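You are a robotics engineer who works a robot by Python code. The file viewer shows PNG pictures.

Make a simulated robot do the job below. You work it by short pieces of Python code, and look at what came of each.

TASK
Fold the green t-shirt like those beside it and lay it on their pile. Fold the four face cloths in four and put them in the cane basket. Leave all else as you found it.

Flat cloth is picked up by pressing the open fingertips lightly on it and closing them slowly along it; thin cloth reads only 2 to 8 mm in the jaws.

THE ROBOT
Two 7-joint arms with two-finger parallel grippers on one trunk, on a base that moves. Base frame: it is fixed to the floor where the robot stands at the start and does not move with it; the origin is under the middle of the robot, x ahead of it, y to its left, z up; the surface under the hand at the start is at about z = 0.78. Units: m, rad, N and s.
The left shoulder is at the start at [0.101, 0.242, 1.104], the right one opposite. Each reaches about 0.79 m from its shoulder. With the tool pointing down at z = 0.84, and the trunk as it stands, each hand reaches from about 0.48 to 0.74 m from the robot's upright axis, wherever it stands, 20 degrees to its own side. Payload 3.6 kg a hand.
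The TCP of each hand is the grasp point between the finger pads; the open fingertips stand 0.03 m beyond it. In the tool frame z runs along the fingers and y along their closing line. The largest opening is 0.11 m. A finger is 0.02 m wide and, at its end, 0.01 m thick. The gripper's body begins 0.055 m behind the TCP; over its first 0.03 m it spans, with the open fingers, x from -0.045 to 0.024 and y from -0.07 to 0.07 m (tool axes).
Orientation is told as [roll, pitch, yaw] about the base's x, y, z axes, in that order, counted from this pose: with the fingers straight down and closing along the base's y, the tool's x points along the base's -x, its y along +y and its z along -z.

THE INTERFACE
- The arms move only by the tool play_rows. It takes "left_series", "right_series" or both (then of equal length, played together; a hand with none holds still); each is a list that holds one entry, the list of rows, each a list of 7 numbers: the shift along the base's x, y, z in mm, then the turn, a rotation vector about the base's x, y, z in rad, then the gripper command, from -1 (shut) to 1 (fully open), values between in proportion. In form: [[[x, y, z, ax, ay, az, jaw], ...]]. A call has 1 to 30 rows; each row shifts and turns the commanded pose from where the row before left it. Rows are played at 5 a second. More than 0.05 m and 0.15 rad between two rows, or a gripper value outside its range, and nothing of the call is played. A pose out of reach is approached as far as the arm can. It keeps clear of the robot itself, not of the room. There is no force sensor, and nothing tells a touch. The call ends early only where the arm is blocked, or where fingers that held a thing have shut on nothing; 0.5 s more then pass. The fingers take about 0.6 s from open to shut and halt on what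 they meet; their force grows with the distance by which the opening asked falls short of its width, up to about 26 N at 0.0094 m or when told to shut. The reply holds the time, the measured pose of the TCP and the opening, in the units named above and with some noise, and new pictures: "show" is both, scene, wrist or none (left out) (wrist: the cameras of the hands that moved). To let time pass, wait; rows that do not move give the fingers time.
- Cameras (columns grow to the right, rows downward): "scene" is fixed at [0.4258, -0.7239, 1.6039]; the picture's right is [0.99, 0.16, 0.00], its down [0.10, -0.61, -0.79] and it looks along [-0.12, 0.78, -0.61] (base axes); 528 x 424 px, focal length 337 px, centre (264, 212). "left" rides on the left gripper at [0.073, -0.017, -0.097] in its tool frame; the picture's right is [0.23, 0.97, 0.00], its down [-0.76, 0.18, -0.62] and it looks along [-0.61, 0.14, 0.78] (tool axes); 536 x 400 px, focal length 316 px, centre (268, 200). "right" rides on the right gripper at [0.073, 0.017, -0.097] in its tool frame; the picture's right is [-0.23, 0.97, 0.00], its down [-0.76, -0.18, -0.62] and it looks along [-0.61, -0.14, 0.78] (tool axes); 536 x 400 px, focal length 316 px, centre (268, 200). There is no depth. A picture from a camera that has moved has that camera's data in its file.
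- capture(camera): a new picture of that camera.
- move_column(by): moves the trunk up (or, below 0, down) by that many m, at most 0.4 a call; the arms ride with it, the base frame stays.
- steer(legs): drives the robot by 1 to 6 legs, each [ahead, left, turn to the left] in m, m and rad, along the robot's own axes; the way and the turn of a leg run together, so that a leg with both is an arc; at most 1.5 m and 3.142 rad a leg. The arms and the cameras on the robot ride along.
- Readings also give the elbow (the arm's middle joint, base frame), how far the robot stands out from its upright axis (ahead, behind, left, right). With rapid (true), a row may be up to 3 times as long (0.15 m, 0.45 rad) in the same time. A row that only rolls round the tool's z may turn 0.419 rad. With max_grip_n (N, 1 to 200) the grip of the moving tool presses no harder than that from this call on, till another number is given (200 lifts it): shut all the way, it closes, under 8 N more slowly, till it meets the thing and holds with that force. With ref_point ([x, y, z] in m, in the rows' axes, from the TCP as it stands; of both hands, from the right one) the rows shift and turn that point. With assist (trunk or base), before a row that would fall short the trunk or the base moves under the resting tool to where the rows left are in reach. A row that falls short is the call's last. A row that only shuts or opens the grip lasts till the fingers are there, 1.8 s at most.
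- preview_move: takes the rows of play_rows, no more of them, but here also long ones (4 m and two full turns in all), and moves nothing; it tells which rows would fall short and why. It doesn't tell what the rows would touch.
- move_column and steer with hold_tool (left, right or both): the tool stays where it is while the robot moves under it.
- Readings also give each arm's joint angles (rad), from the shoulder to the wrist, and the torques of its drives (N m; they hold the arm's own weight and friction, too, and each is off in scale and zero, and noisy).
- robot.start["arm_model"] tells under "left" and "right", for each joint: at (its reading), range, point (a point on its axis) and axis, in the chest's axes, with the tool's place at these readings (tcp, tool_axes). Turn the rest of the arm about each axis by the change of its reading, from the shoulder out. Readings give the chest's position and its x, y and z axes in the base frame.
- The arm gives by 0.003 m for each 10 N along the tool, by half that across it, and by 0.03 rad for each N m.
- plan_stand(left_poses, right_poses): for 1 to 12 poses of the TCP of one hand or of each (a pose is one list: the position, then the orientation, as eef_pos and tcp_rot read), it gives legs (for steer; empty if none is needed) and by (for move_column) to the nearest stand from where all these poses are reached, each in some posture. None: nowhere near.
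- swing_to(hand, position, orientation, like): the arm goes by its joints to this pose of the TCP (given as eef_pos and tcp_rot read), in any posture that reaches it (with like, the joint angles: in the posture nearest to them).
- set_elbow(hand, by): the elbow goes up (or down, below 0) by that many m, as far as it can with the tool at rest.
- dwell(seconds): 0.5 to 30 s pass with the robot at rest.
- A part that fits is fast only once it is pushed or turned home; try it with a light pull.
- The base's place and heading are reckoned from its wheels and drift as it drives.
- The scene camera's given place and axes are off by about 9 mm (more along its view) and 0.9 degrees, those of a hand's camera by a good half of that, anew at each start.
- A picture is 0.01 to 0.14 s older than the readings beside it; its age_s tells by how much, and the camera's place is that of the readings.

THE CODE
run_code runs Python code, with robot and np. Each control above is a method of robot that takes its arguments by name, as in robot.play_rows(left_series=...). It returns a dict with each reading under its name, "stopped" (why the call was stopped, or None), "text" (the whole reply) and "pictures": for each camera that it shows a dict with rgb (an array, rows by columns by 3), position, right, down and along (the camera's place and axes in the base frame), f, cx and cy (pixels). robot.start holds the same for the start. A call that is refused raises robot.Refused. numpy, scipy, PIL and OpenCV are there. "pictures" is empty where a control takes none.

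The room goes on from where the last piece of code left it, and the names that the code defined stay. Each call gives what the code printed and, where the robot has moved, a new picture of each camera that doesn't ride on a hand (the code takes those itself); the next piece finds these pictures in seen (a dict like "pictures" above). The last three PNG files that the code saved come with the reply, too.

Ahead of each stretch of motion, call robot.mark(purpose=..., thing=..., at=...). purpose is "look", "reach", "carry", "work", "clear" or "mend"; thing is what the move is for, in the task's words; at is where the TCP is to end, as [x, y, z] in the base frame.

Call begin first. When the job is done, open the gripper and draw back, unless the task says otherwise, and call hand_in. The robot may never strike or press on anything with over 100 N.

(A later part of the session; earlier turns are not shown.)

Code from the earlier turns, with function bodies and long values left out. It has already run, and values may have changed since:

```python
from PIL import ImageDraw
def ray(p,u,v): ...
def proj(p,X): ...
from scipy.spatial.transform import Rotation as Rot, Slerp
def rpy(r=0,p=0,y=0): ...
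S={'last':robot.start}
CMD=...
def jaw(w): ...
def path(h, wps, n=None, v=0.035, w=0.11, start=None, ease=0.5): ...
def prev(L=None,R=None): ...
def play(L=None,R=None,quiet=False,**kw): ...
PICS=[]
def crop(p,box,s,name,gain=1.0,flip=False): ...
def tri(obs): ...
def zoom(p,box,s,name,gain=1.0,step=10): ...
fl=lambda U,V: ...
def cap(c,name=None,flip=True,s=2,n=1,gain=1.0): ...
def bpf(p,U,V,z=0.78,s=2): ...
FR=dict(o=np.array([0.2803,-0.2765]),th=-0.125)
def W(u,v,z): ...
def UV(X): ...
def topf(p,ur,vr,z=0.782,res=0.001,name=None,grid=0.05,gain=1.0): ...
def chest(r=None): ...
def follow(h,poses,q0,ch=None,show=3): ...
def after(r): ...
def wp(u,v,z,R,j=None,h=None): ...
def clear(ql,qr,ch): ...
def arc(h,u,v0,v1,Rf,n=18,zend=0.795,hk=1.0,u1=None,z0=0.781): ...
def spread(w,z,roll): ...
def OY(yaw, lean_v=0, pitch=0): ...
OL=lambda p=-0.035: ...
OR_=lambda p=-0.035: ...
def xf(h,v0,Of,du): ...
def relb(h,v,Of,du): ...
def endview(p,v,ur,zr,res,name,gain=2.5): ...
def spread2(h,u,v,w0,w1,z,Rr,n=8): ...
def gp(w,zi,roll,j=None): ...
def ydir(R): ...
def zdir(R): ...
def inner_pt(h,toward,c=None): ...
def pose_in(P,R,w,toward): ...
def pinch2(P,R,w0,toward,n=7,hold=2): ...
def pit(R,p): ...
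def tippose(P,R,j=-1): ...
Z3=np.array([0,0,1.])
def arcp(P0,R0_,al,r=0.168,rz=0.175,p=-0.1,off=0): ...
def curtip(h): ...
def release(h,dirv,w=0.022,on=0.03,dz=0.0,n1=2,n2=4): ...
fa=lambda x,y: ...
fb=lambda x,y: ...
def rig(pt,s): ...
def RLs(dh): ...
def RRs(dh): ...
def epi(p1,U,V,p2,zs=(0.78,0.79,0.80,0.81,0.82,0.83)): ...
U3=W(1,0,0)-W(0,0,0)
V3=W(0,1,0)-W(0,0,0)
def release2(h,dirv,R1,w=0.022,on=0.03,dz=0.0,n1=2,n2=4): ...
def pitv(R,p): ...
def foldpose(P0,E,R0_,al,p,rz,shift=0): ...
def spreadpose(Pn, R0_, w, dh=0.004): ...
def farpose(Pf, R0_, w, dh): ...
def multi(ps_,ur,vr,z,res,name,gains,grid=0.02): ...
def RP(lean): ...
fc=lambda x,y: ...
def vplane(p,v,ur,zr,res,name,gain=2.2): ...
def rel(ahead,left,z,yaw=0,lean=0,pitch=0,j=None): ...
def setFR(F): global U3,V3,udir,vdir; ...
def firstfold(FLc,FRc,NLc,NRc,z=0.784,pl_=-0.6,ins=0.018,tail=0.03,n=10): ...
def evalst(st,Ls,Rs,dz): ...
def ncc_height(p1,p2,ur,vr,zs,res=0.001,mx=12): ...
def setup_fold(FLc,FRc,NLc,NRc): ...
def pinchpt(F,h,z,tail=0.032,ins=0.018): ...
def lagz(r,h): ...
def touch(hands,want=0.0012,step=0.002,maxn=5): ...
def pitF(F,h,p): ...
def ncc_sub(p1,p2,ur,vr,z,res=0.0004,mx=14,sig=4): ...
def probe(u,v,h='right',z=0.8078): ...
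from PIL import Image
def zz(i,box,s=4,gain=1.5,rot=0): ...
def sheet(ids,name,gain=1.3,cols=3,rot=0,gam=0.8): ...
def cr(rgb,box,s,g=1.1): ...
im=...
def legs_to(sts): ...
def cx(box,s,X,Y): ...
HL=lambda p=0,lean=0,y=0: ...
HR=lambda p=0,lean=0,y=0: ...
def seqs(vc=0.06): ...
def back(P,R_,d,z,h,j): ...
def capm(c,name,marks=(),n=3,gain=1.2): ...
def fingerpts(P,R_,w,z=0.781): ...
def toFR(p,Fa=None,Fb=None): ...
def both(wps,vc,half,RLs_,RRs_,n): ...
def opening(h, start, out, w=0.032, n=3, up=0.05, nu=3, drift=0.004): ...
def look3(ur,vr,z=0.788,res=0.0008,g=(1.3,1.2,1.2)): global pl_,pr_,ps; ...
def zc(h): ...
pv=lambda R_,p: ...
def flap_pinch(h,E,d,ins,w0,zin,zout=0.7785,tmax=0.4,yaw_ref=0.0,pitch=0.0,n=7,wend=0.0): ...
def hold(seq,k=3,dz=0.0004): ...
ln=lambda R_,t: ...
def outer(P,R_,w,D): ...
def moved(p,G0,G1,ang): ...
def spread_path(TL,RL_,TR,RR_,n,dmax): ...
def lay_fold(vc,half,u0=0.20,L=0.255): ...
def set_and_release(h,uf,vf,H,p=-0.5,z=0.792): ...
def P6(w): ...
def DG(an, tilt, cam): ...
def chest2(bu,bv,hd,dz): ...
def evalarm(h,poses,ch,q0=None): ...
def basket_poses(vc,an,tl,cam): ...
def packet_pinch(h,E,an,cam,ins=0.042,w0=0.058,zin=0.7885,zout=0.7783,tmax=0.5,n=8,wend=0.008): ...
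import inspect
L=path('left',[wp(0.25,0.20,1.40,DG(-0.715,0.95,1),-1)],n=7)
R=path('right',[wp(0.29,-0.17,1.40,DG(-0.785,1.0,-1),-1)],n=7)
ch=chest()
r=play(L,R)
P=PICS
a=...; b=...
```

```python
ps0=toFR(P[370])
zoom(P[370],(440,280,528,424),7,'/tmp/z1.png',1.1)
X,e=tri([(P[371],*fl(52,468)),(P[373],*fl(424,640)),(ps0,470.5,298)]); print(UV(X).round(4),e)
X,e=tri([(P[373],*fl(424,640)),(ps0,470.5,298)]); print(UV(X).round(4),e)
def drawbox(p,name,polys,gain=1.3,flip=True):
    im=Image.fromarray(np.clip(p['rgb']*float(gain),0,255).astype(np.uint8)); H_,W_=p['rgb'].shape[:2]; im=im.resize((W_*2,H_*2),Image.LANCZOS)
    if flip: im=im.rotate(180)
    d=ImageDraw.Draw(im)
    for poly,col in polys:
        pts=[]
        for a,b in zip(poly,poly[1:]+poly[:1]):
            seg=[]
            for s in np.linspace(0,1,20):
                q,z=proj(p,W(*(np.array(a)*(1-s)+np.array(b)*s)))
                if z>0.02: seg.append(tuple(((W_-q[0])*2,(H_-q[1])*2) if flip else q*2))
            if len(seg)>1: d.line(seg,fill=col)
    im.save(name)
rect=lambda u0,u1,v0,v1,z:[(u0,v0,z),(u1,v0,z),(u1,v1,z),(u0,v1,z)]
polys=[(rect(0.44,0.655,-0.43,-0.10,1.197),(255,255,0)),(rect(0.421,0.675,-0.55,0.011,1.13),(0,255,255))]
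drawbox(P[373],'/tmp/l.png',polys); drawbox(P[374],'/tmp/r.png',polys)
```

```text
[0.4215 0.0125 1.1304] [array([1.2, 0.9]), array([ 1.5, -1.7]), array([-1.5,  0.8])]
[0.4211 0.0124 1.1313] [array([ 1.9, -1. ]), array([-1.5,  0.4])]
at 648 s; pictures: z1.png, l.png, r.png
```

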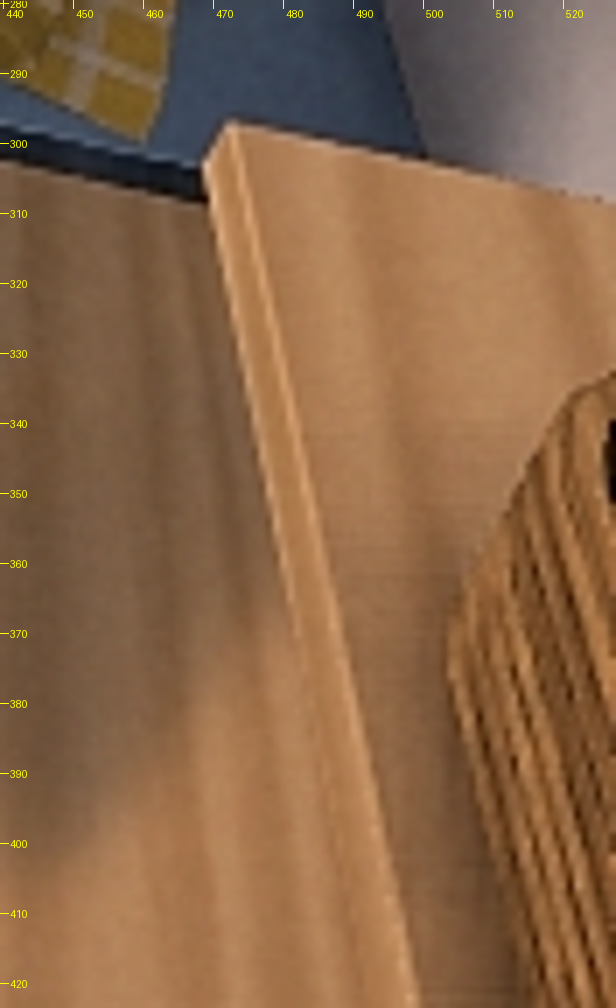

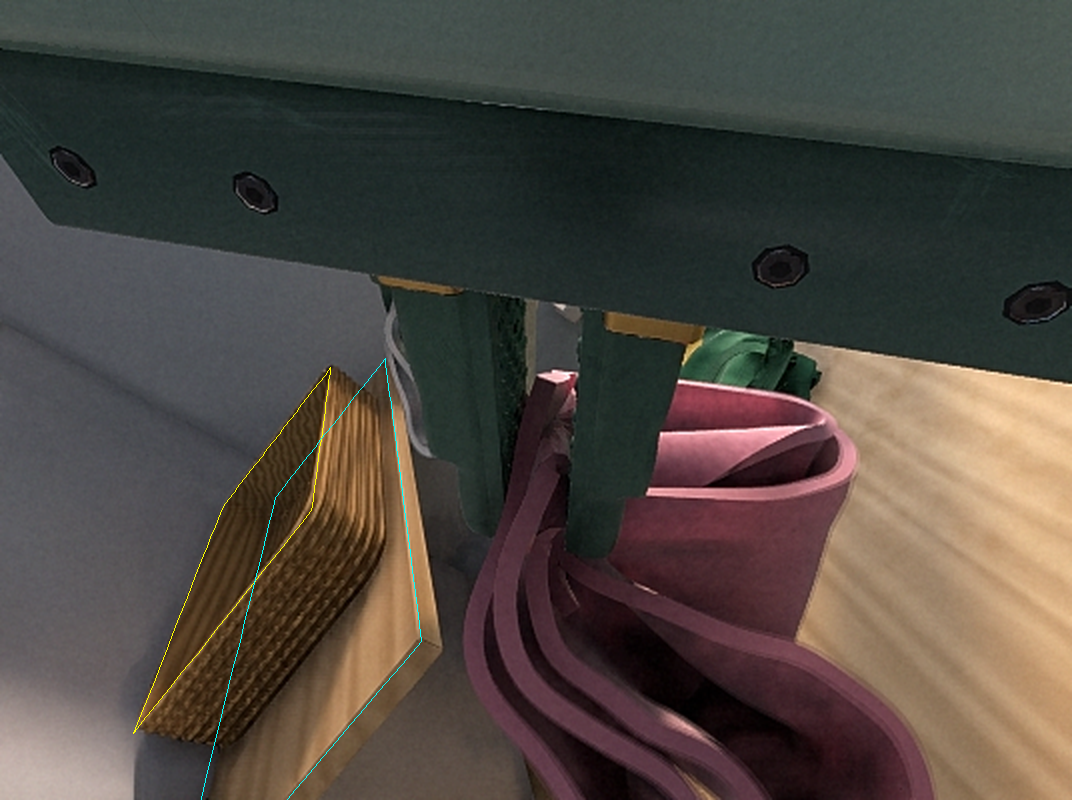

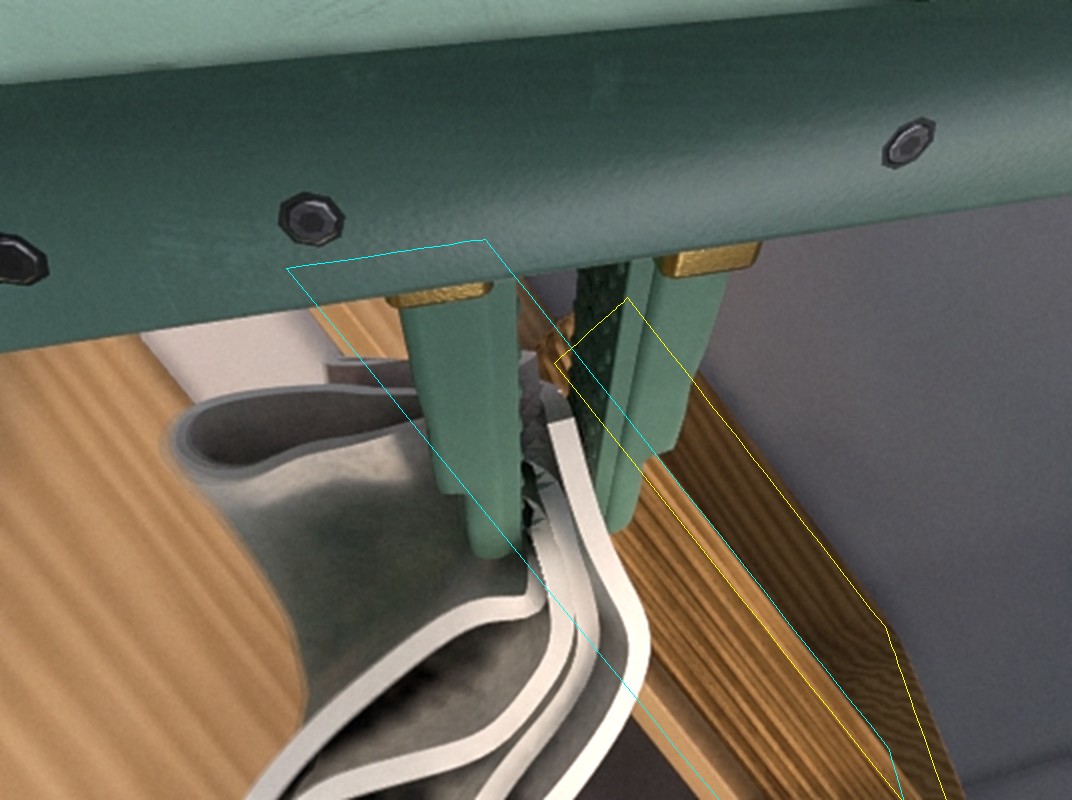

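```python
ps=toFR(cap('scene',n=2))
a=np.array([np.cos(-0.785),np.sin(-0.785),0]); nrm=U3*(-a[1])+V3*a[0]; T=curtip('right')
for px in [(458,367),(353,292),(492,243),(457,225)]:
    d=ray(ps,*px); o=np.array(ps['position']); t=((T-o)@nrm)/(d@nrm); X=o+t*d; print(px,UV(X).round(3),'along diag',round((X-T)@(U3*a[0]+V3*a[1]),3),'dz',round(X[2]-T[2],3))
def pose6(w_): 
    p,R_,_=w_; return list(map(float,p))+list(map(float,torpy(R_))) if 'torpy' in globals() else None
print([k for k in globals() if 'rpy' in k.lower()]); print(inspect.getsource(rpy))
ids=[p['id'] for p in PICS if p['cam']=='scene']; print(ids)
sel=ids[::max(1,len(ids)//20)][:20]
im=Image.new('RGB',(264*5,212*4))
for k,i in enumerate(sel):
    t=Image.fromarray(PICS[i]['rgb']).resize((264,212)); ImageDraw.Draw(t).text((2,2),str(i),fill=(255,255,0)); im.paste(t,(264*(k%5),212*(k//5)))
im.save('/tmp/z1.png')
```

```text
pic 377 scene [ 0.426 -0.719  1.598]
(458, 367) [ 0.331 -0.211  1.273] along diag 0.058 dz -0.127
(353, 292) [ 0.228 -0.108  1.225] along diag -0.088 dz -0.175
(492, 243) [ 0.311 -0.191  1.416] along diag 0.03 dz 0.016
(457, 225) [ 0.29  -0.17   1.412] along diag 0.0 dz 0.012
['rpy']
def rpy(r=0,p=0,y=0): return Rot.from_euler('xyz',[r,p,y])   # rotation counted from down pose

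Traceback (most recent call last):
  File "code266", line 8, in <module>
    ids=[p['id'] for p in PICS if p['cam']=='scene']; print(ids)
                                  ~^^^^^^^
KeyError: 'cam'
at 650 s; pictures: none, as the robot has not moved
```

```python
ids=[i for i,p in enumerate(PICS) if p['rgb'].shape[0]==424]; print(ids)
sel=ids[::max(1,len(ids)//30)][:30]
im=Image.new('RGB',(264*6,212*5))
for k,i in enumerate(sel):
    t=Image.fromarray(np.asarray(PICS[i]['rgb']).astype(np.uint8)).resize((264,212)); ImageDraw.Draw(t).text((2,2),str(i),fill=(255,255,0)); im.paste(t,(264*(k%6),212*(k//6)))
im.save('/tmp/z1.png')
def pose6(w_):
    p,R_,_=w_; return list(map(float,p))+list(map(float,R_.as_euler('xyz')))
r=robot.plan_stand(right_poses=[pose6(wp(0.58,-0.37,1.28,DG(-0.785,1.0,-1))),pose6(wp(0.505,-0.295,1.18,DG(-0.785,0.5,-1)))]); print(r['text'][:500])
r=robot.plan_stand(left_poses=[pose6(wp(0.58,-0.22,1.28,DG(-0.785,1.0,1))),pose6(wp(0.505,-0.145,1.18,DG(-0.785,0.5,1)))]); print(r['text'][:500])
```

```text
[12, 13, 16, 19, 22, 29, 32, 38, 41, 49, 52, 55, 57, 60, 61, 63, 72, 75, 80, 83, 85, 99, 108, 110, 112, 120, 124, 127, 130, 137, 140, 143, 150, 153, 160, 163, 166, 176, 179, 196, 198, 202, 230, 236, 261, 262, 277, 280, 283, 286, 289, 296, 299, 302, 307, 310, 315, 317, 319, 331, 335, 338, 346, 349, 352, 359, 362, 369, 370, 377]
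legs: [[0.15, -0.075, 0.0], [0.0, 0.0, 0.524]]
by: -0.1
legs: [[0.15, -0.15, 0.0], [0.0, 0.0, -0.524]]
by: -0.1
at 650 s; pictures: scene, z1.png
```

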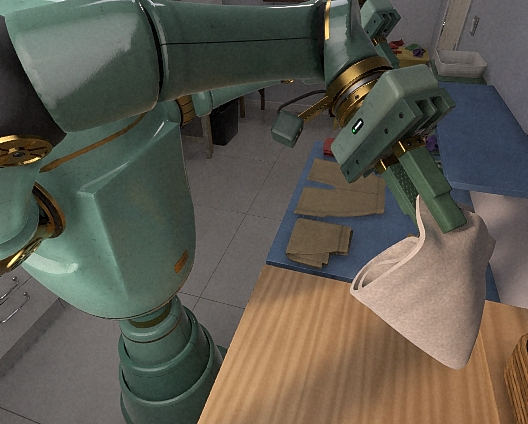

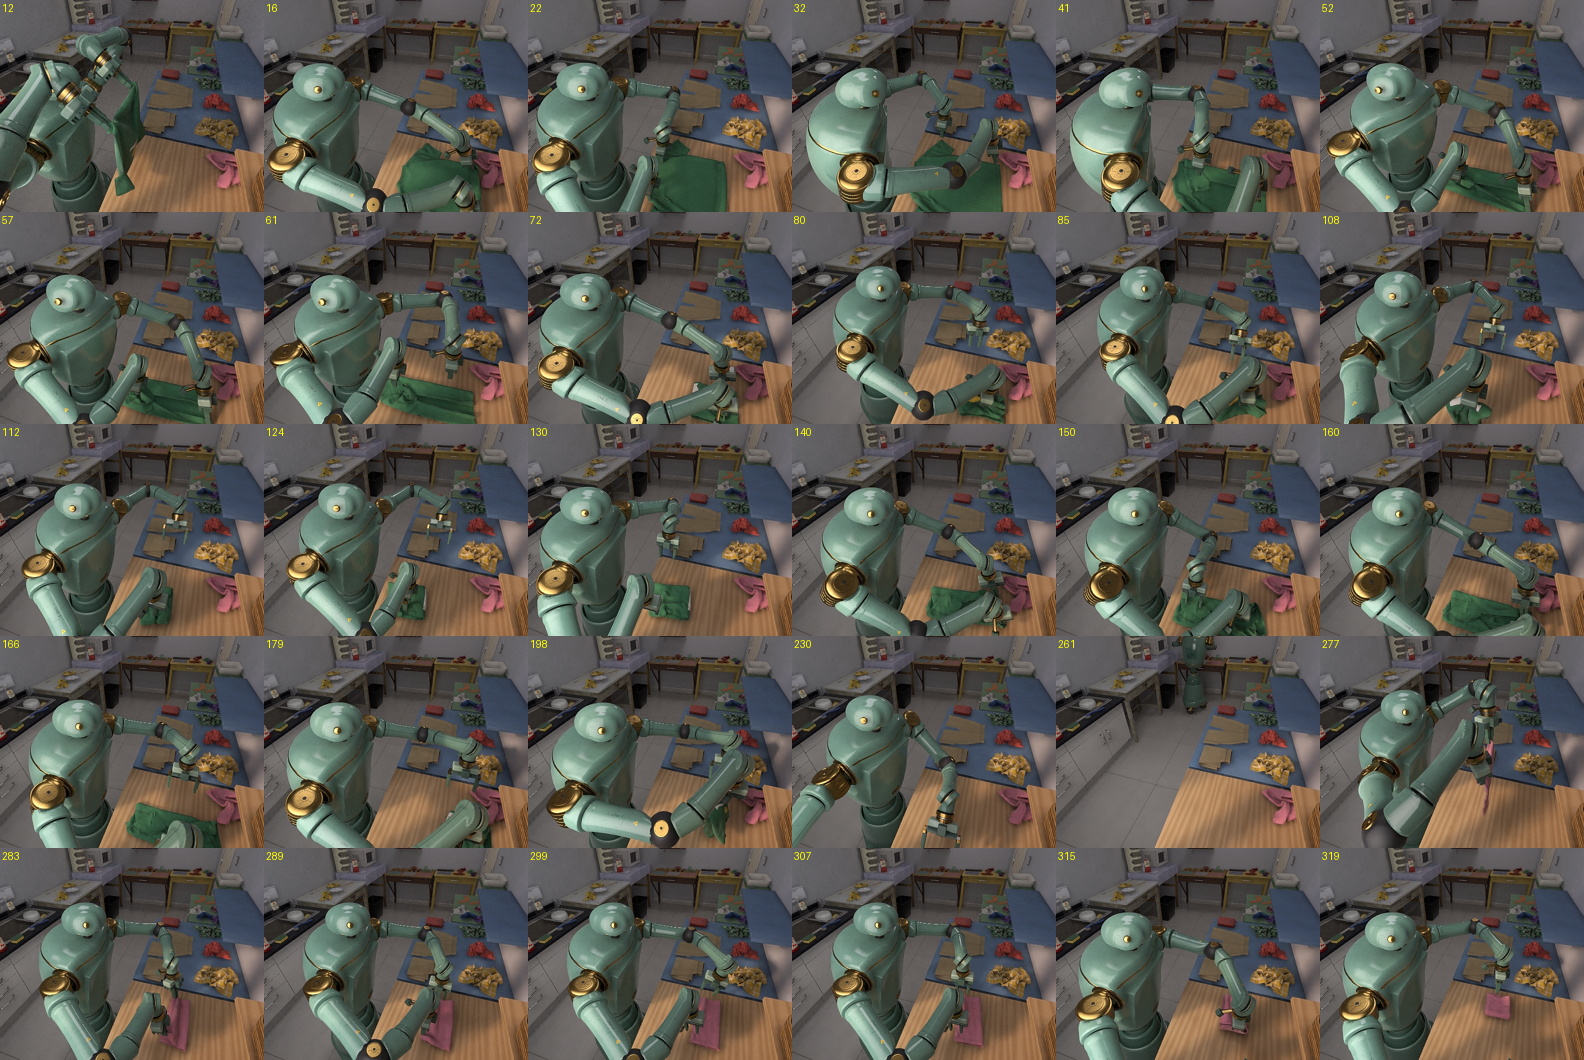

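```python
def basket_wps(vc,cam,an=-0.785,uc=0.552,zf=1.14,tf=0.55):
    a=np.array([np.cos(an),np.sin(an)]); c=np.array([uc,vc]); f=c-a*0.066
    return [wp(*(f+a*0.02),1.39,DG(an,1.0,cam),-1),wp(*(f+a*0.085),zf+0.19,DG(an,1.05,cam),-1),wp(*(f+a*0.09),zf+0.13,DG(an,1.05,cam),-1),wp(*(f+a*0.05),zf+0.085,DG(an,0.85,cam),-1),wp(*f,zf+0.04,DG(an,tf,cam),-1)]
for bu,bv in ((-0.2,-0.03),(-0.18,-0.06),(-0.2,-0.1)):
  for hd in (0.2,0.35,0.5):
    ch=chest2(bu,bv,hd,0.2); w,els,q=evalarm('right',basket_wps(-0.335,-1),ch,S['last']['right_joint angles']); print('R',bu,bv,hd,np.round(w,3),els[:,1].min().round(2),els[-1].round(2),q.round(2))
  for hd in (-0.3,-0.45,-0.6):
    ch=chest2(bu,bv,hd,0.2); w,els,q=evalarm('left',basket_wps(-0.19,1),ch,S['last']['left_joint angles']); print('L',bu,bv,hd,np.round(w,3),els[-1].round(2),q.round(2))
crop(PICS[261],(220,0,340,130),7,'/tmp/z1.png',2.0)
```

```text
R -0.2 -0.03 0.2 [0.    0.604] -0.35 [ 0.17 -0.35  1.34] [ 1.73  0.57 -1.64  0.99  1.72 -1.87  0.41]
R -0.2 -0.03 0.35 [0.    0.526] -0.38 [ 0.19 -0.38  1.35] [ 1.79  0.86 -1.71  1.25  1.77 -1.93  0.55]
R -0.2 -0.03 0.5 [0.    0.474] -0.39 [ 0.2  -0.39  1.34] [ 1.85  1.13 -1.75  1.44  1.79 -2.01  0.64]
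L -0.2 -0.03 -0.3 [0.007 0.226] [0.2  0.11 1.31] [ 1.55  0.11 -1.07  0.63  1.59 -1.51 -1.17]
L -0.2 -0.03 -0.45 [0.    0.738] [0.24 0.15 1.29] [ 1.48  0.44 -1.1   1.02  1.63 -1.59 -0.93]
L -0.2 -0.03 -0.6 [0.    1.031] [0.27 0.17 1.28] [ 1.44  0.73 -1.1   1.28  1.68 -1.63 -0.79]
R -0.18 -0.06 0.2 [0.    0.579] -0.38 [ 0.19 -0.38  1.35] [ 1.75  0.57 -1.67  1.12  1.78 -1.93  0.56]
R -0.18 -0.06 0.35 [0.    0.497] -0.4 [ 0.21 -0.4   1.35] [ 1.81  0.85 -1.74  1.35  1.82 -2.    0.69]
R -0.18 -0.06 0.5 [0.    0.444] -0.42 [ 0.23 -0.42  1.35] [ 1.87  1.11 -1.78  1.54  1.85 -2.08  0.79]
L -0.18 -0.06 -0.3 [0.    0.594] [0.23 0.14 1.29] [ 1.5   0.3  -1.12  0.97  1.65 -1.57 -1.  ]
L -0.18 -0.06 -0.45 [0.    0.888] [0.26 0.16 1.29] [ 1.46  0.59 -1.13  1.24  1.68 -1.61 -0.83]
L -0.18 -0.06 -0.6 [0.    1.024] [0.29 0.18 1.28] [ 1.43  0.85 -1.12  1.46  1.72 -1.63 -0.72]
R -0.2 -0.1 0.2 [0.    0.607] -0.37 [ 0.18 -0.37  1.34] [ 1.72  0.4  -1.62  0.89  1.74 -1.92  0.5 ]
R -0.2 -0.1 0.35 [0.    0.518] -0.4 [ 0.21 -0.4   1.35] [ 1.78  0.7  -1.71  1.18  1.81 -1.99  0.67]
R -0.2 -0.1 0.5 [0.    0.454] -0.42 [ 0.23 -0.42  1.35] [ 1.84  0.97 -1.76  1.4   1.85 -2.06  0.78]
L -0.2 -0.1 -0.3 [0.    0.645] [0.21 0.12 1.29] [ 1.49  0.36 -1.08  0.94  1.67 -1.58 -1.1 ]
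L -0.2 -0.1 -0.45 [0.    0.949] [0.24 0.14 1.28] [ 1.44  0.65 -1.09  1.22  1.71 -1.61 -0.94]
L -0.2 -0.1 -0.6 [0.    1.061] [0.26 0.16 1.28] [ 1.4   0.93 -1.07  1.43  1.75 -1.62 -0.83]
at 650 s; pictures: z1.png
```

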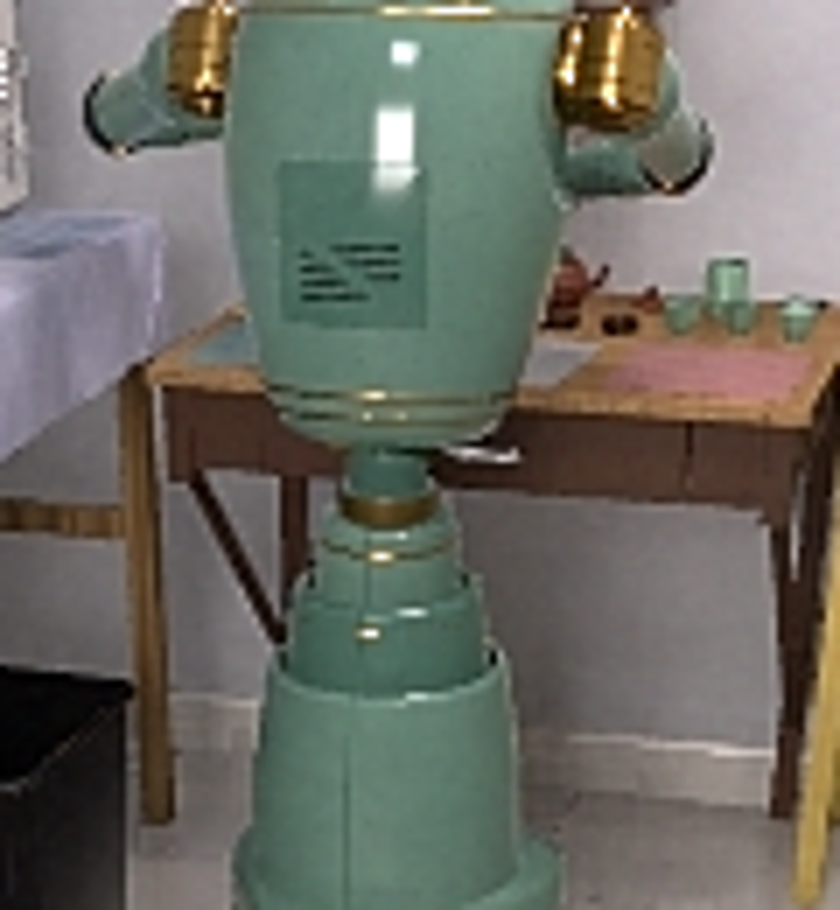

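```python
robot.mark(purpose='carry',thing='white face cloth',at=list(map(float,basket_wps(-0.335,-1)[-1][0])))
legs=legs_to([(-0.195,-0.08,0.2)]); print(legs)
r=robot.steer(legs=legs); S['last']=r; after(r)
x,y,hh=r['robot x, y, heading']; print(UV([x,y,0]),hh-FR['th'])
for h in ('left','right'): print(h,UV(curtip(h)))
pl_=capm('left','/tmp/l.png'); pr_=capm('right','/tmp/r.png')
polys=[(rect(0.445,0.655,-0.43,-0.10,1.203),(255,255,0)),(rect(0.421,0.675,-0.55,0.011,1.131),(0,255,255))]
drawbox(pl_,'/tmp/l.png',polys); drawbox(pr_,'/tmp/r.png',polys)
```

```text
[[0.0810867655550836, -0.12011160373979687, 0.19420367320510357]]
t=652.1 stopped: None
  left [ 0.578  -0.0536  1.4187] [ 0.957 -0.002 -2.155] open 0.0116 cmd-meas [0. 0. 0.] elbow [0.2881, 0.187, 1.3459]
  right [ 0.6668 -0.4132  1.4181] [-1.003  0.002  0.915] open 0.0122 cmd-meas [0. 0. 0.] elbow [0.387, -0.5619, 1.5239]
  base [0.0928, -0.3033, 0.137] chest [0.1116, -0.3004, 1.3062]
[-0.1927 -0.0769  0.    ] 0.20379632679489657
left [0.296  0.1924 1.4014]
right [ 0.4083 -0.1623  1.402 ]
pic 378 left [0.544 0.053 1.464]
pic 379 right [ 0.559 -0.414  1.454]
at 654 s; pictures: scene, l.png, r.png
```

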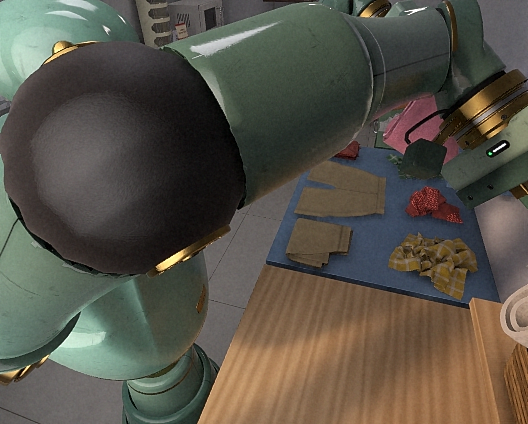

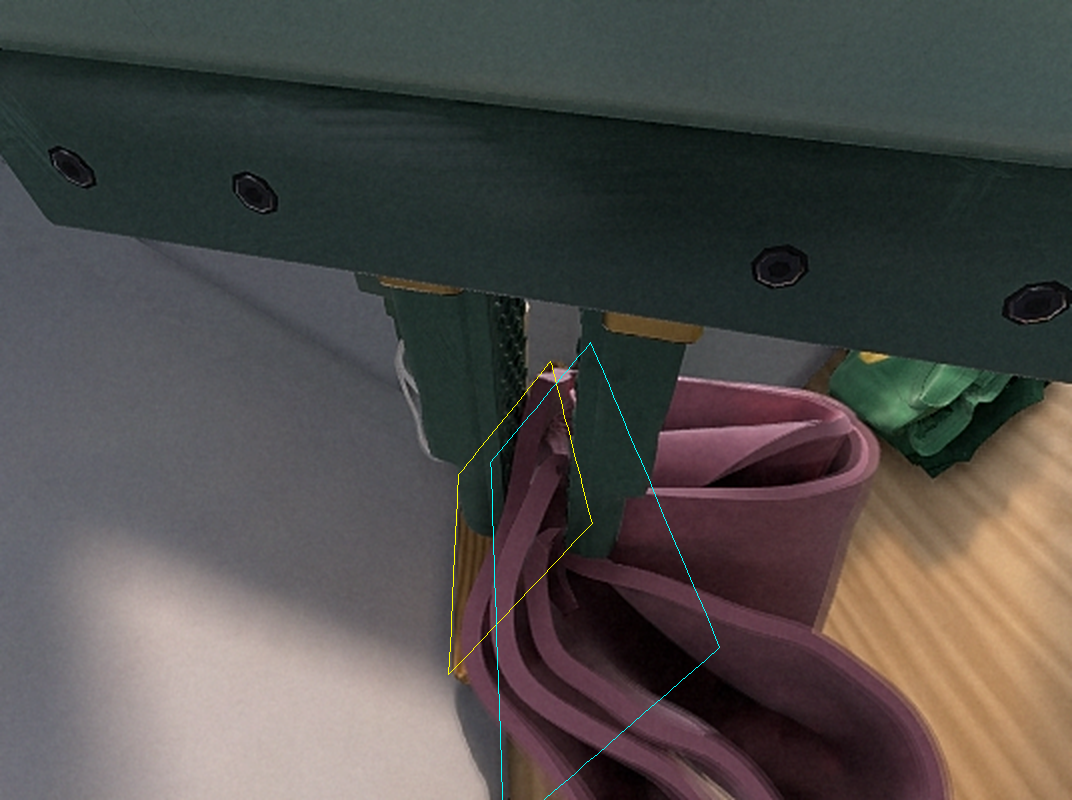

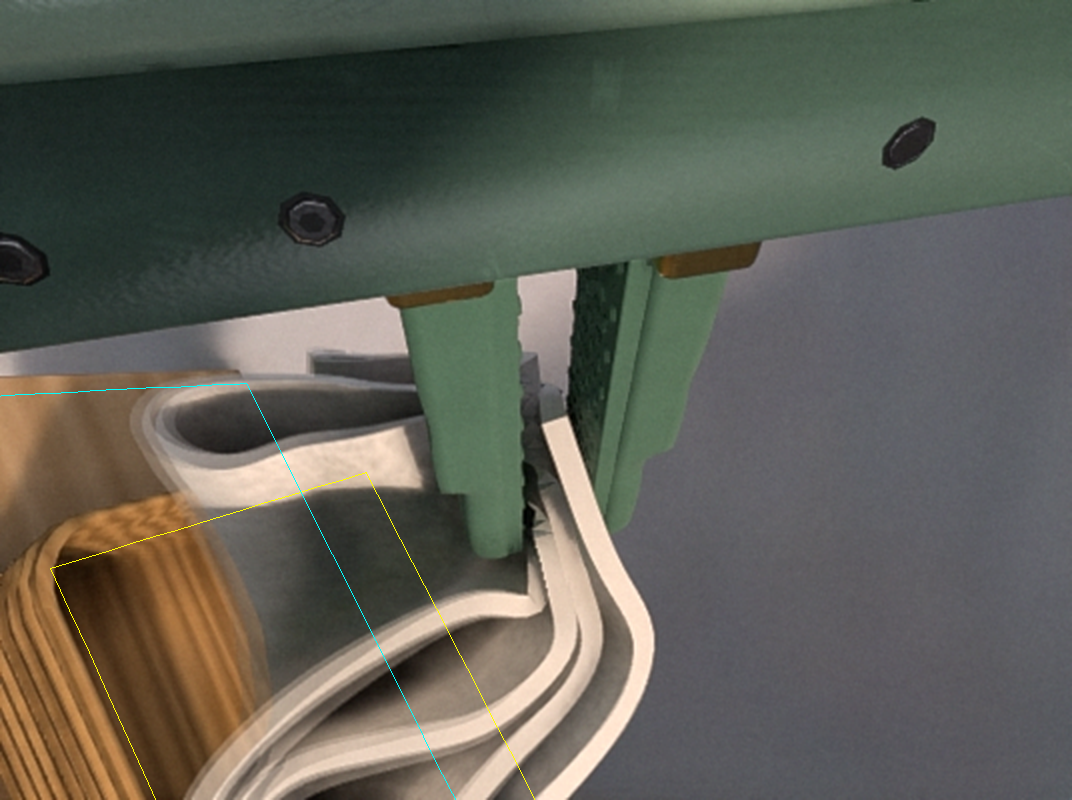

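```python
B=basket_wps(-0.33,-1)
R=path('right',[B[0],wp(0.56,-0.343,1.345,DG(-0.785,1.05,-1),-1)],n=9)
r=prev(None,R)
if 'every row' in r['text']:
    r=play(None,R); print(UV(r['right_elbow']))
    pl_=capm('left','/tmp/l.png'); pr_=capm('right','/tmp/r.png')
    drawbox(pl_,'/tmp/l.png',polys); drawbox(pr_,'/tmp/r.png',polys)
```

```text
every row is in reach
t=658.8 stopped: None
  left [ 0.5795 -0.055   1.4183] [ 0.955 -0.002 -2.155] open 0.0116 cmd-meas [-1.5  1.4  0.4] elbow [0.2881, 0.187, 1.3459]
  right [ 0.8093 -0.6007  1.3595] [-1.051  0.004  0.722] open 0.0122 cmd-meas [-0.3  1.3  0.4] elbow [0.4419, -0.6069, 1.4329]
  base [0.0928, -0.3034, 0.137] chest [0.1127, -0.3018, 1.3061]
[ 0.1759 -0.3565  1.4329]
pic 380 left [0.544 0.053 1.464]
pic 381 right [ 0.702 -0.578  1.392]
at 660 s; pictures: scene, l.png, r.png
```

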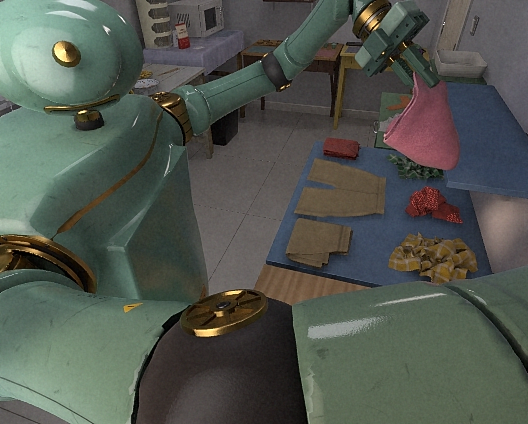

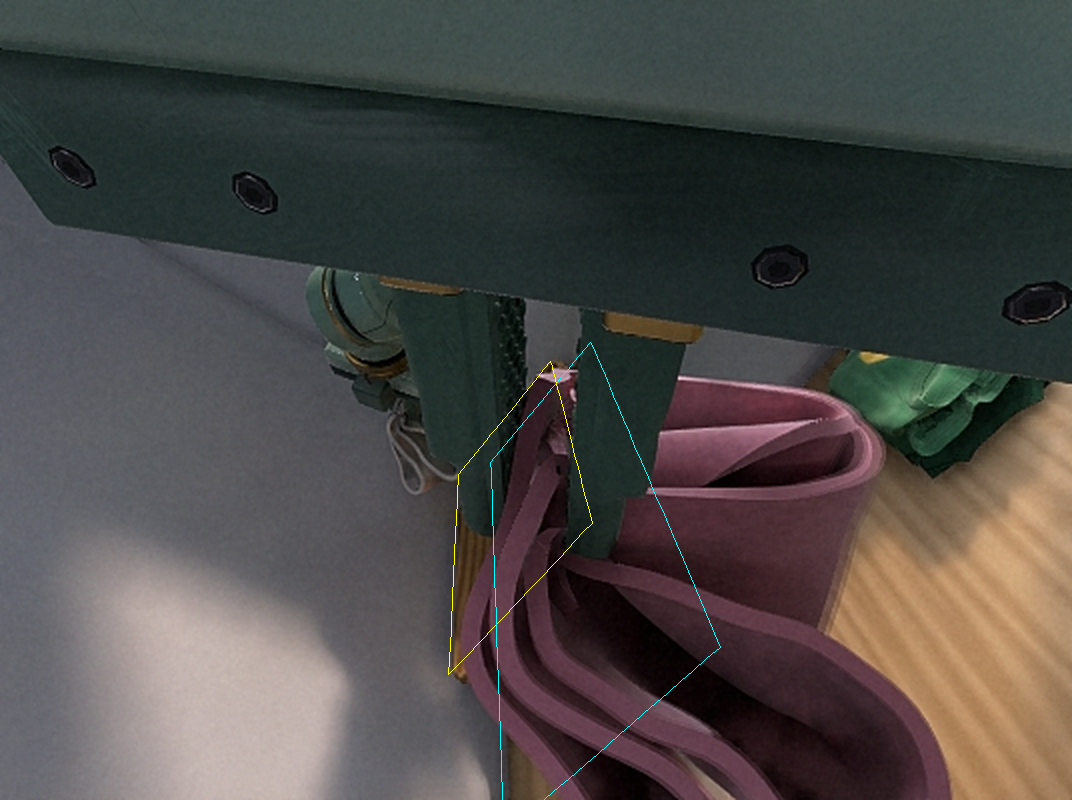

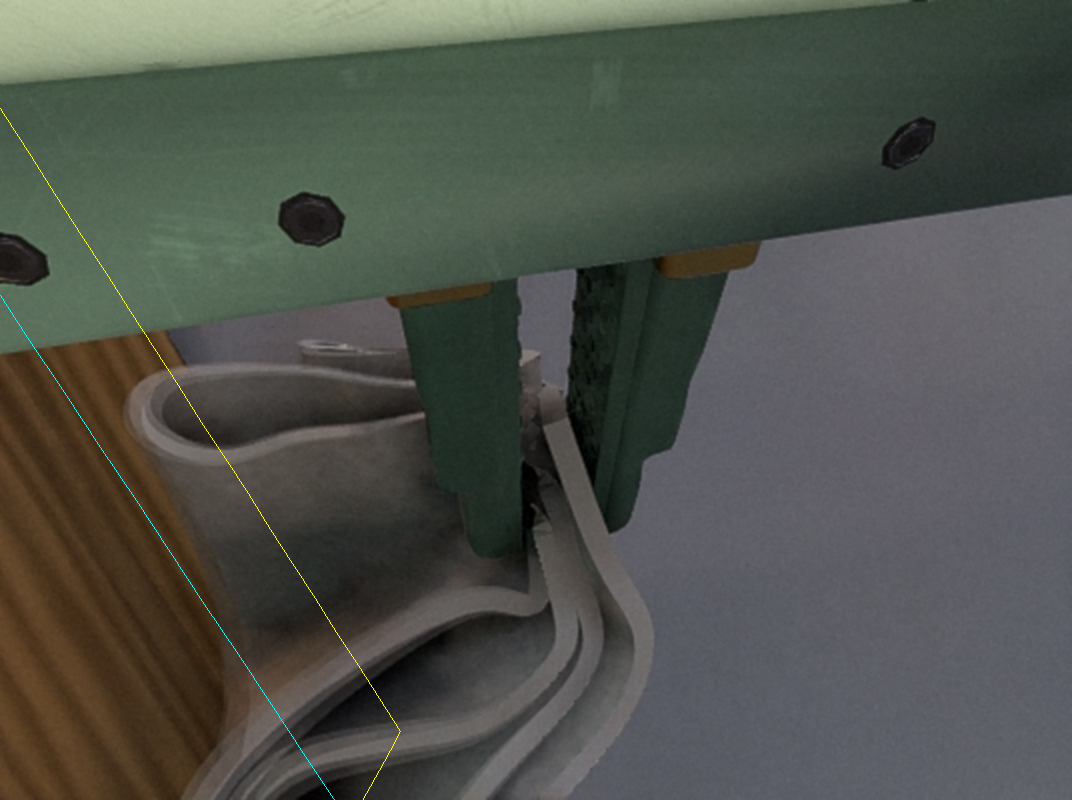

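```python
R=path('right',[wp(0.567,-0.347,1.275,DG(-0.785,1.05,-1),-1),wp(0.548,-0.328,1.235,DG(-0.785,0.92,-1),-1)],n=8)
r=prev(None,R)
if 'every row' in r['text']:
    r=play(None,R); print(UV(r['right_elbow']))
    pl_=capm('left','/tmp/l.png'); pr_=capm('right','/tmp/r.png',gain=1.6)
```

```text
every row is in reach
t=665.1 stopped: None
  left [ 0.5797 -0.0551  1.4181] [ 0.955 -0.002 -2.155] open 0.0116 cmd-meas [-1.7  1.5  0.6] elbow [0.288, 0.1869, 1.3469]
  right [ 0.8001 -0.5867  1.2529] [-0.923  0.003  0.722] open 0.0122 cmd-meas [-0.7  1.4  0.3] elbow [0.4529, -0.623, 1.3942]
  base [0.0928, -0.3034, 0.137] chest [0.1128, -0.3016, 1.3067]
[ 0.1879 -0.3719  1.3942]
pic 382 left [0.544 0.053 1.464]
pic 383 right [ 0.695 -0.567  1.296]
at 665 s; pictures: scene, l.png, r.png
```

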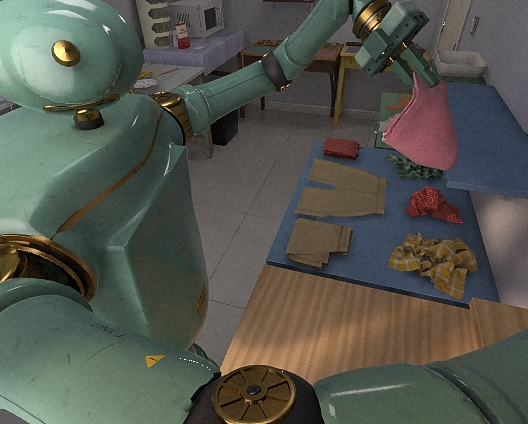

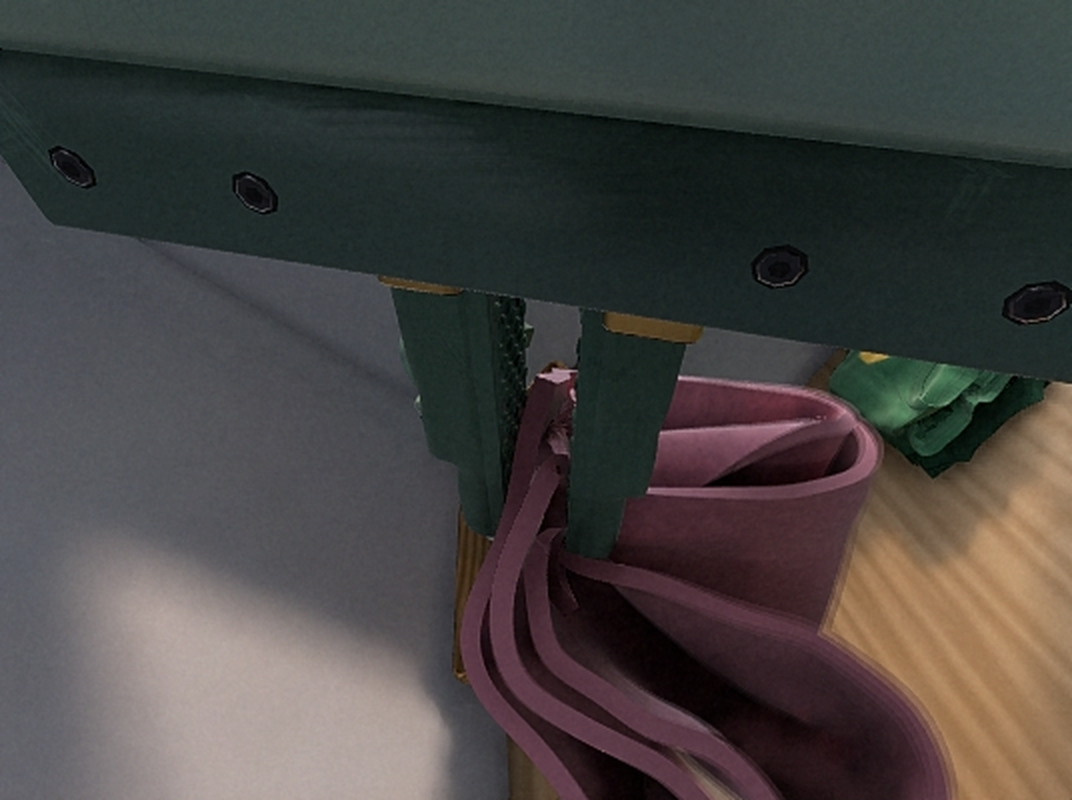

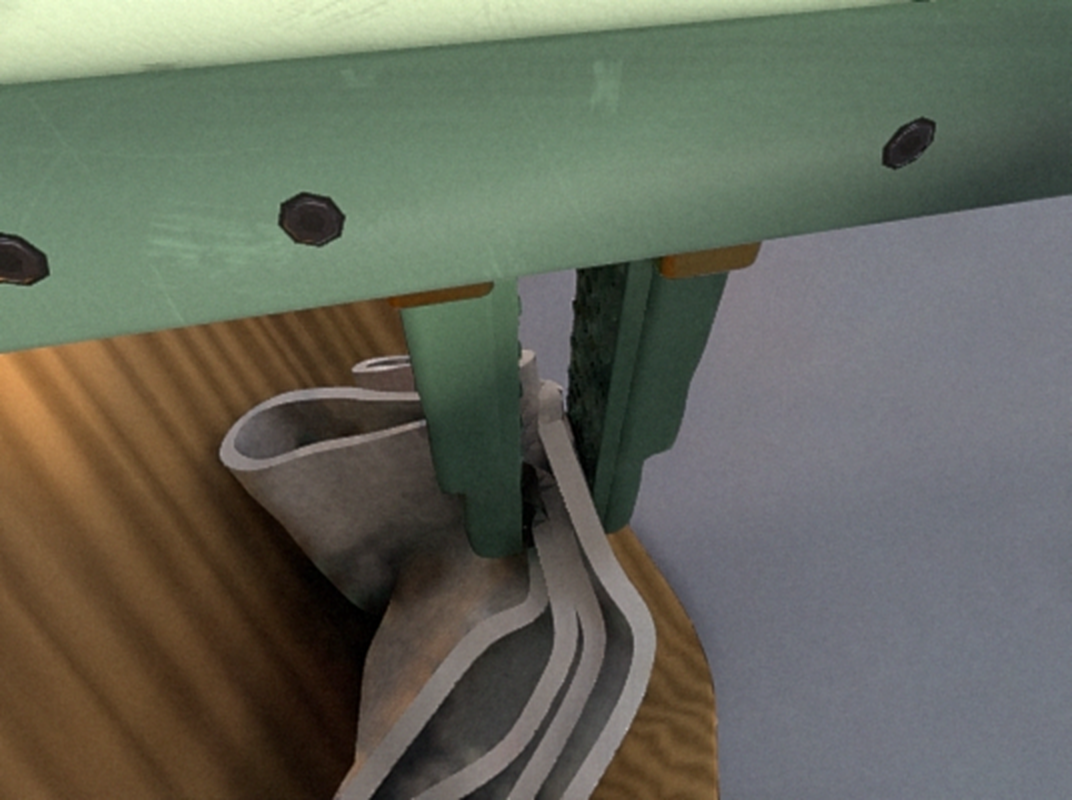

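```python
R=path('right',[wp(0.523,-0.303,1.205,DG(-0.785,0.68,-1),-1),wp(0.503,-0.281,1.183,DG(-0.785,0.47,-1),-1)],n=7)
r=prev(None,R)
if 'every row' in r['text']:
    r=play(None,R); print(UV(r['right_elbow']))
    pr_=capm('right','/tmp/r.png',gain=1.6)
```

```text
every row is in reach
t=667.1 stopped: None
  left [ 0.5798 -0.055   1.4181] [ 0.955 -0.002 -2.155] open 0.0116 cmd-meas [-1.8  1.4  0.6] elbow [0.288, 0.1869, 1.3469]
  right [ 0.7653 -0.5452  1.2094] [-0.475  0.     0.719] open 0.0114 cmd-meas [-0.9  2.1  0.3] elbow [0.456, -0.6239, 1.3811]
  base [0.0928, -0.3034, 0.137] chest [0.1128, -0.3015, 1.3066]
[ 0.1911 -0.3726  1.3811]
pic 384 right [ 0.678 -0.546  1.284]
at 668 s; pictures: scene, r.png
```

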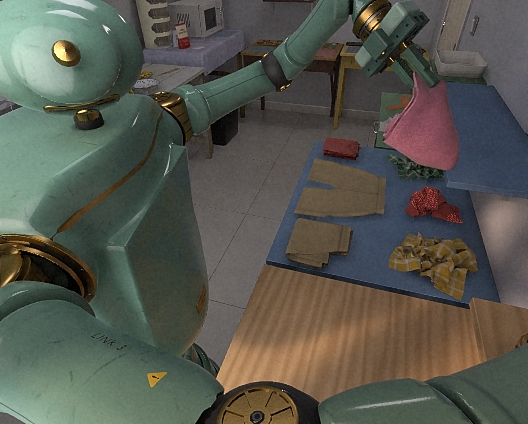

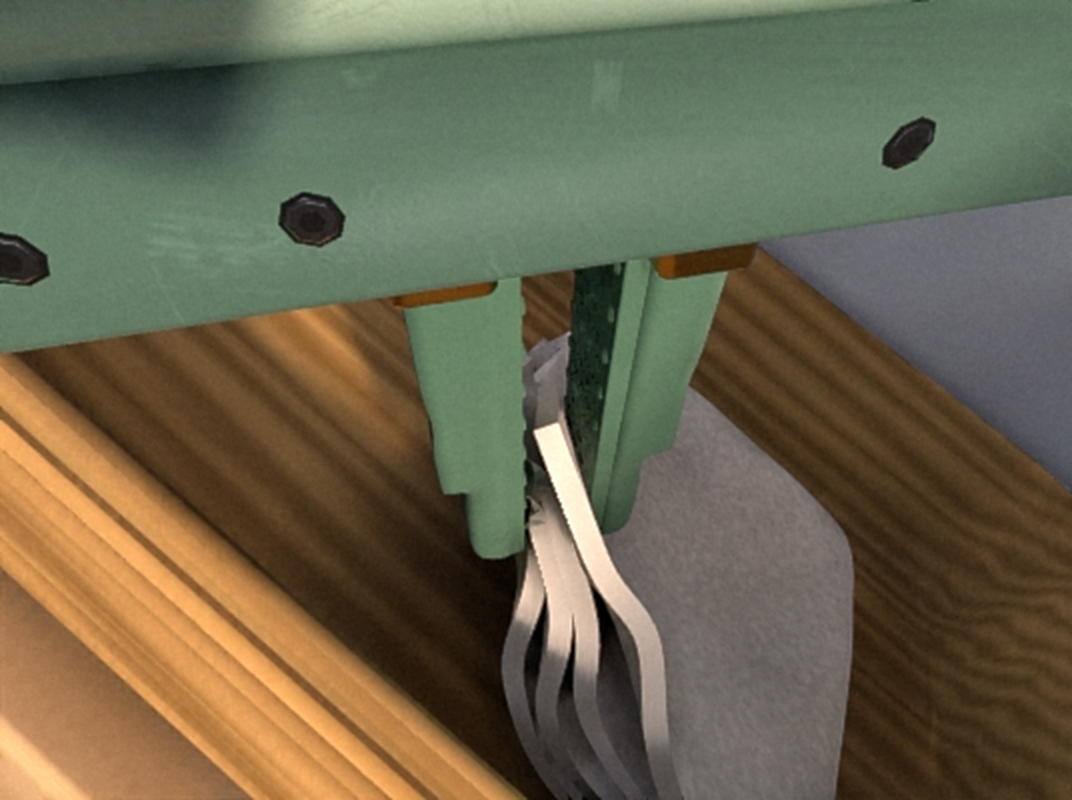

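```python
print(UV(bpf(pr_,845,550,1.155)).round(3),UV(bpf(pr_,700,395,1.155)).round(3),UV(bpf(pr_,835,795,1.155)).round(3))
def basket_release(h,cam,an=-0.785,t=0.47):
    T=curtip(h); A=U3*np.cos(an)+V3*np.sin(an); R_=DG(an,t,cam)
    return [tippose(T-A*0.003+Z3*0.001,R_,jaw(0.02)),tippose(T-A*0.007+Z3*0.003,R_,jaw(0.032)),tippose(T-A*0.012+Z3*0.008,R_,jaw(0.044)),tippose(T-A*0.018+Z3*0.02,R_,jaw(0.048)),tippose(T-A*0.024+Z3*0.04,R_,jaw(0.05))]
R=basket_release('right',-1)
R+=path('right',[wp(0.47,-0.25,1.30,DG(-0.785,0.55,-1),jaw(0.06))],n=4,start=R[-1])
r=prev(None,R)
if 'every row' in r['text']:
    robot.mark(purpose='clear',thing='white face cloth',at=list(map(float,R[-1][0])))
    r=play(None,R,max_grip_n=200)
    pr_=capm('right','/tmp/r.png',gain=1.5)
    topf(pr_,(0.40,0.70),(-0.48,-0.05),z=1.155,res=0.0006,name='/tmp/z1.png',grid=0.02,gain=1.6)
```

```text
[ 0.612 -0.38   1.155] [ 0.636 -0.306  1.155] [ 0.52  -0.385  1.155]
every row is in reach
t=670.9 stopped: None
  left [ 0.5795 -0.0552  1.4182] [ 0.955 -0.002 -2.155] open 0.0116 cmd-meas [-1.5  1.6  0.5] elbow [0.288, 0.187, 1.346]
  right [ 0.7326 -0.5099  1.3259] [-0.548  0.002  0.719] open 0.0604 cmd-meas [-0.4  1.5 -0.3] elbow [0.4359, -0.605, 1.447]
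  base [0.0928, -0.3034, 0.137] chest [0.1128, -0.3016, 1.3055]
pic 385 right [ 0.642 -0.506  1.396]
at 671 s; pictures: scene, r.png, z1.png
```

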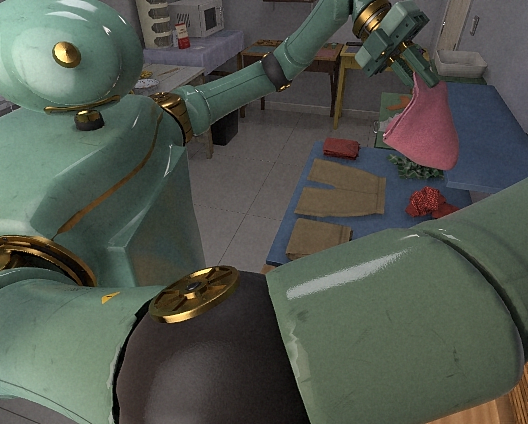

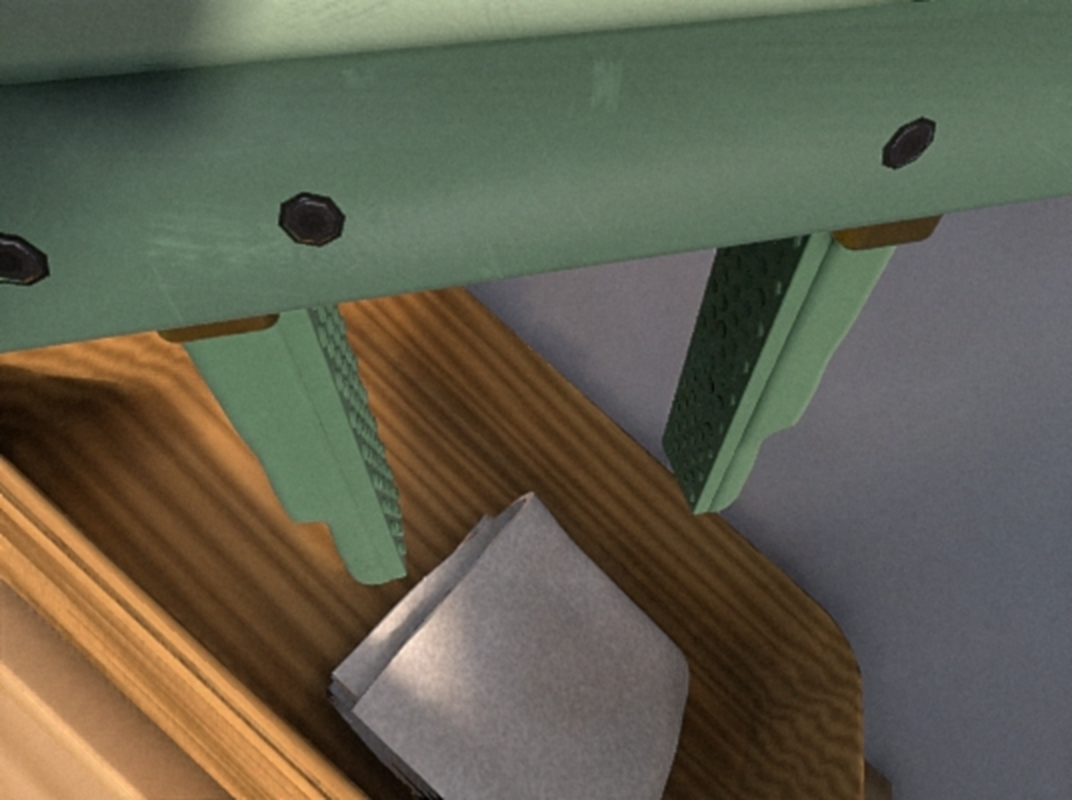

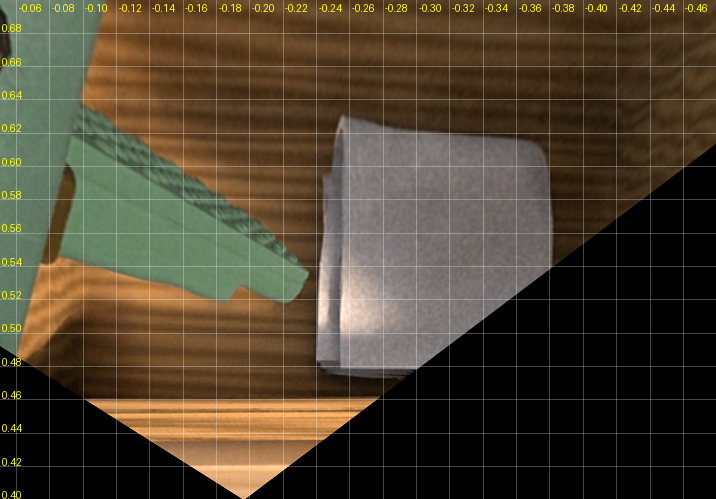

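```python
R=path('right',[wp(0.42,-0.19,1.335,DG(-0.6,0.65,-1),jaw(0.08)),wp(0.36,-0.07,1.34,DG(-0.25,0.7,-1),jaw(0.09))],n=8)
r=prev(None,R); ch=chest()
b=follow('right',R,S['last']['right_joint angles'],ch)
print(clear(S['last']['left_joint angles'],b[-1][0],ch))
def moved(X,st0,st1):
    x=UV(X); d=Rot.from_euler('z',st1[2]-st0[2]).apply([x[0]-st0[0],x[1]-st0[1],0]); return np.array([st1[0]+d[0],st1[1]+d[1],x[2]])
def stand():
    x,y,hh=S['last']['robot x, y, heading']; return (*UV([x,y,0])[:2],hh-FR['th'])
st1=(-0.19,0.0,-0.42)
print('elbow',moved(b[-1][2],stand(),st1),'tip',moved(R[-1][0],stand(),st1),'ltip',moved(curtip('left'),stand(),st1))
w,els,q=evalarm('left',basket_wps(-0.19,1,tf=0.35),chest2(*st1,0.2),S['last']['left_joint angles']); print(w,els.round(2),q.round(2))
```

```text
every row is in reach
0 [ 0.72 -0.5   1.34] err 0.000 marg 0.68 j3 [ 2.16  0.44 -1.88  1.16  2.18 -2.11  0.7 ] [ 0.44 -0.61  1.45]
3 [ 0.67 -0.43  1.36] err 0.000 marg 0.66 j6 [ 2.21  0.42 -1.77  1.42  2.19 -2.2   0.82] [ 0.43 -0.61  1.46]
6 [ 0.63 -0.35  1.36] err 0.000 marg 0.70 j6 [ 2.19  0.33 -1.67  1.54  2.16 -2.16  0.8 ] [ 0.43 -0.57  1.46]
7 [ 0.63 -0.33  1.36] err 0.000 marg 0.70 j2 [ 2.19  0.29 -1.65  1.54  2.14 -2.15  0.78] [ 0.43 -0.56  1.46]
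(np.float64(0.15233701848264586), np.float64(0.22082578655869736))
elbow [-0.0392 -0.4017  1.4641] tip [ 0.2503 -0.3023  1.3629] ltip [ 0.3641 -0.0668  1.4014]
[np.float64(0.001647805214940467), np.float64(0.2004398421965056)] [[0.24 0.17 1.36]
 [0.23 0.12 1.34]
 [0.23 0.12 1.31]
 [0.24 0.15 1.29]
 [0.2  0.06 1.35]] [ 1.67 -0.   -1.09  0.24  1.68 -1.69 -1.21]
at 671 s; pictures: scene
```

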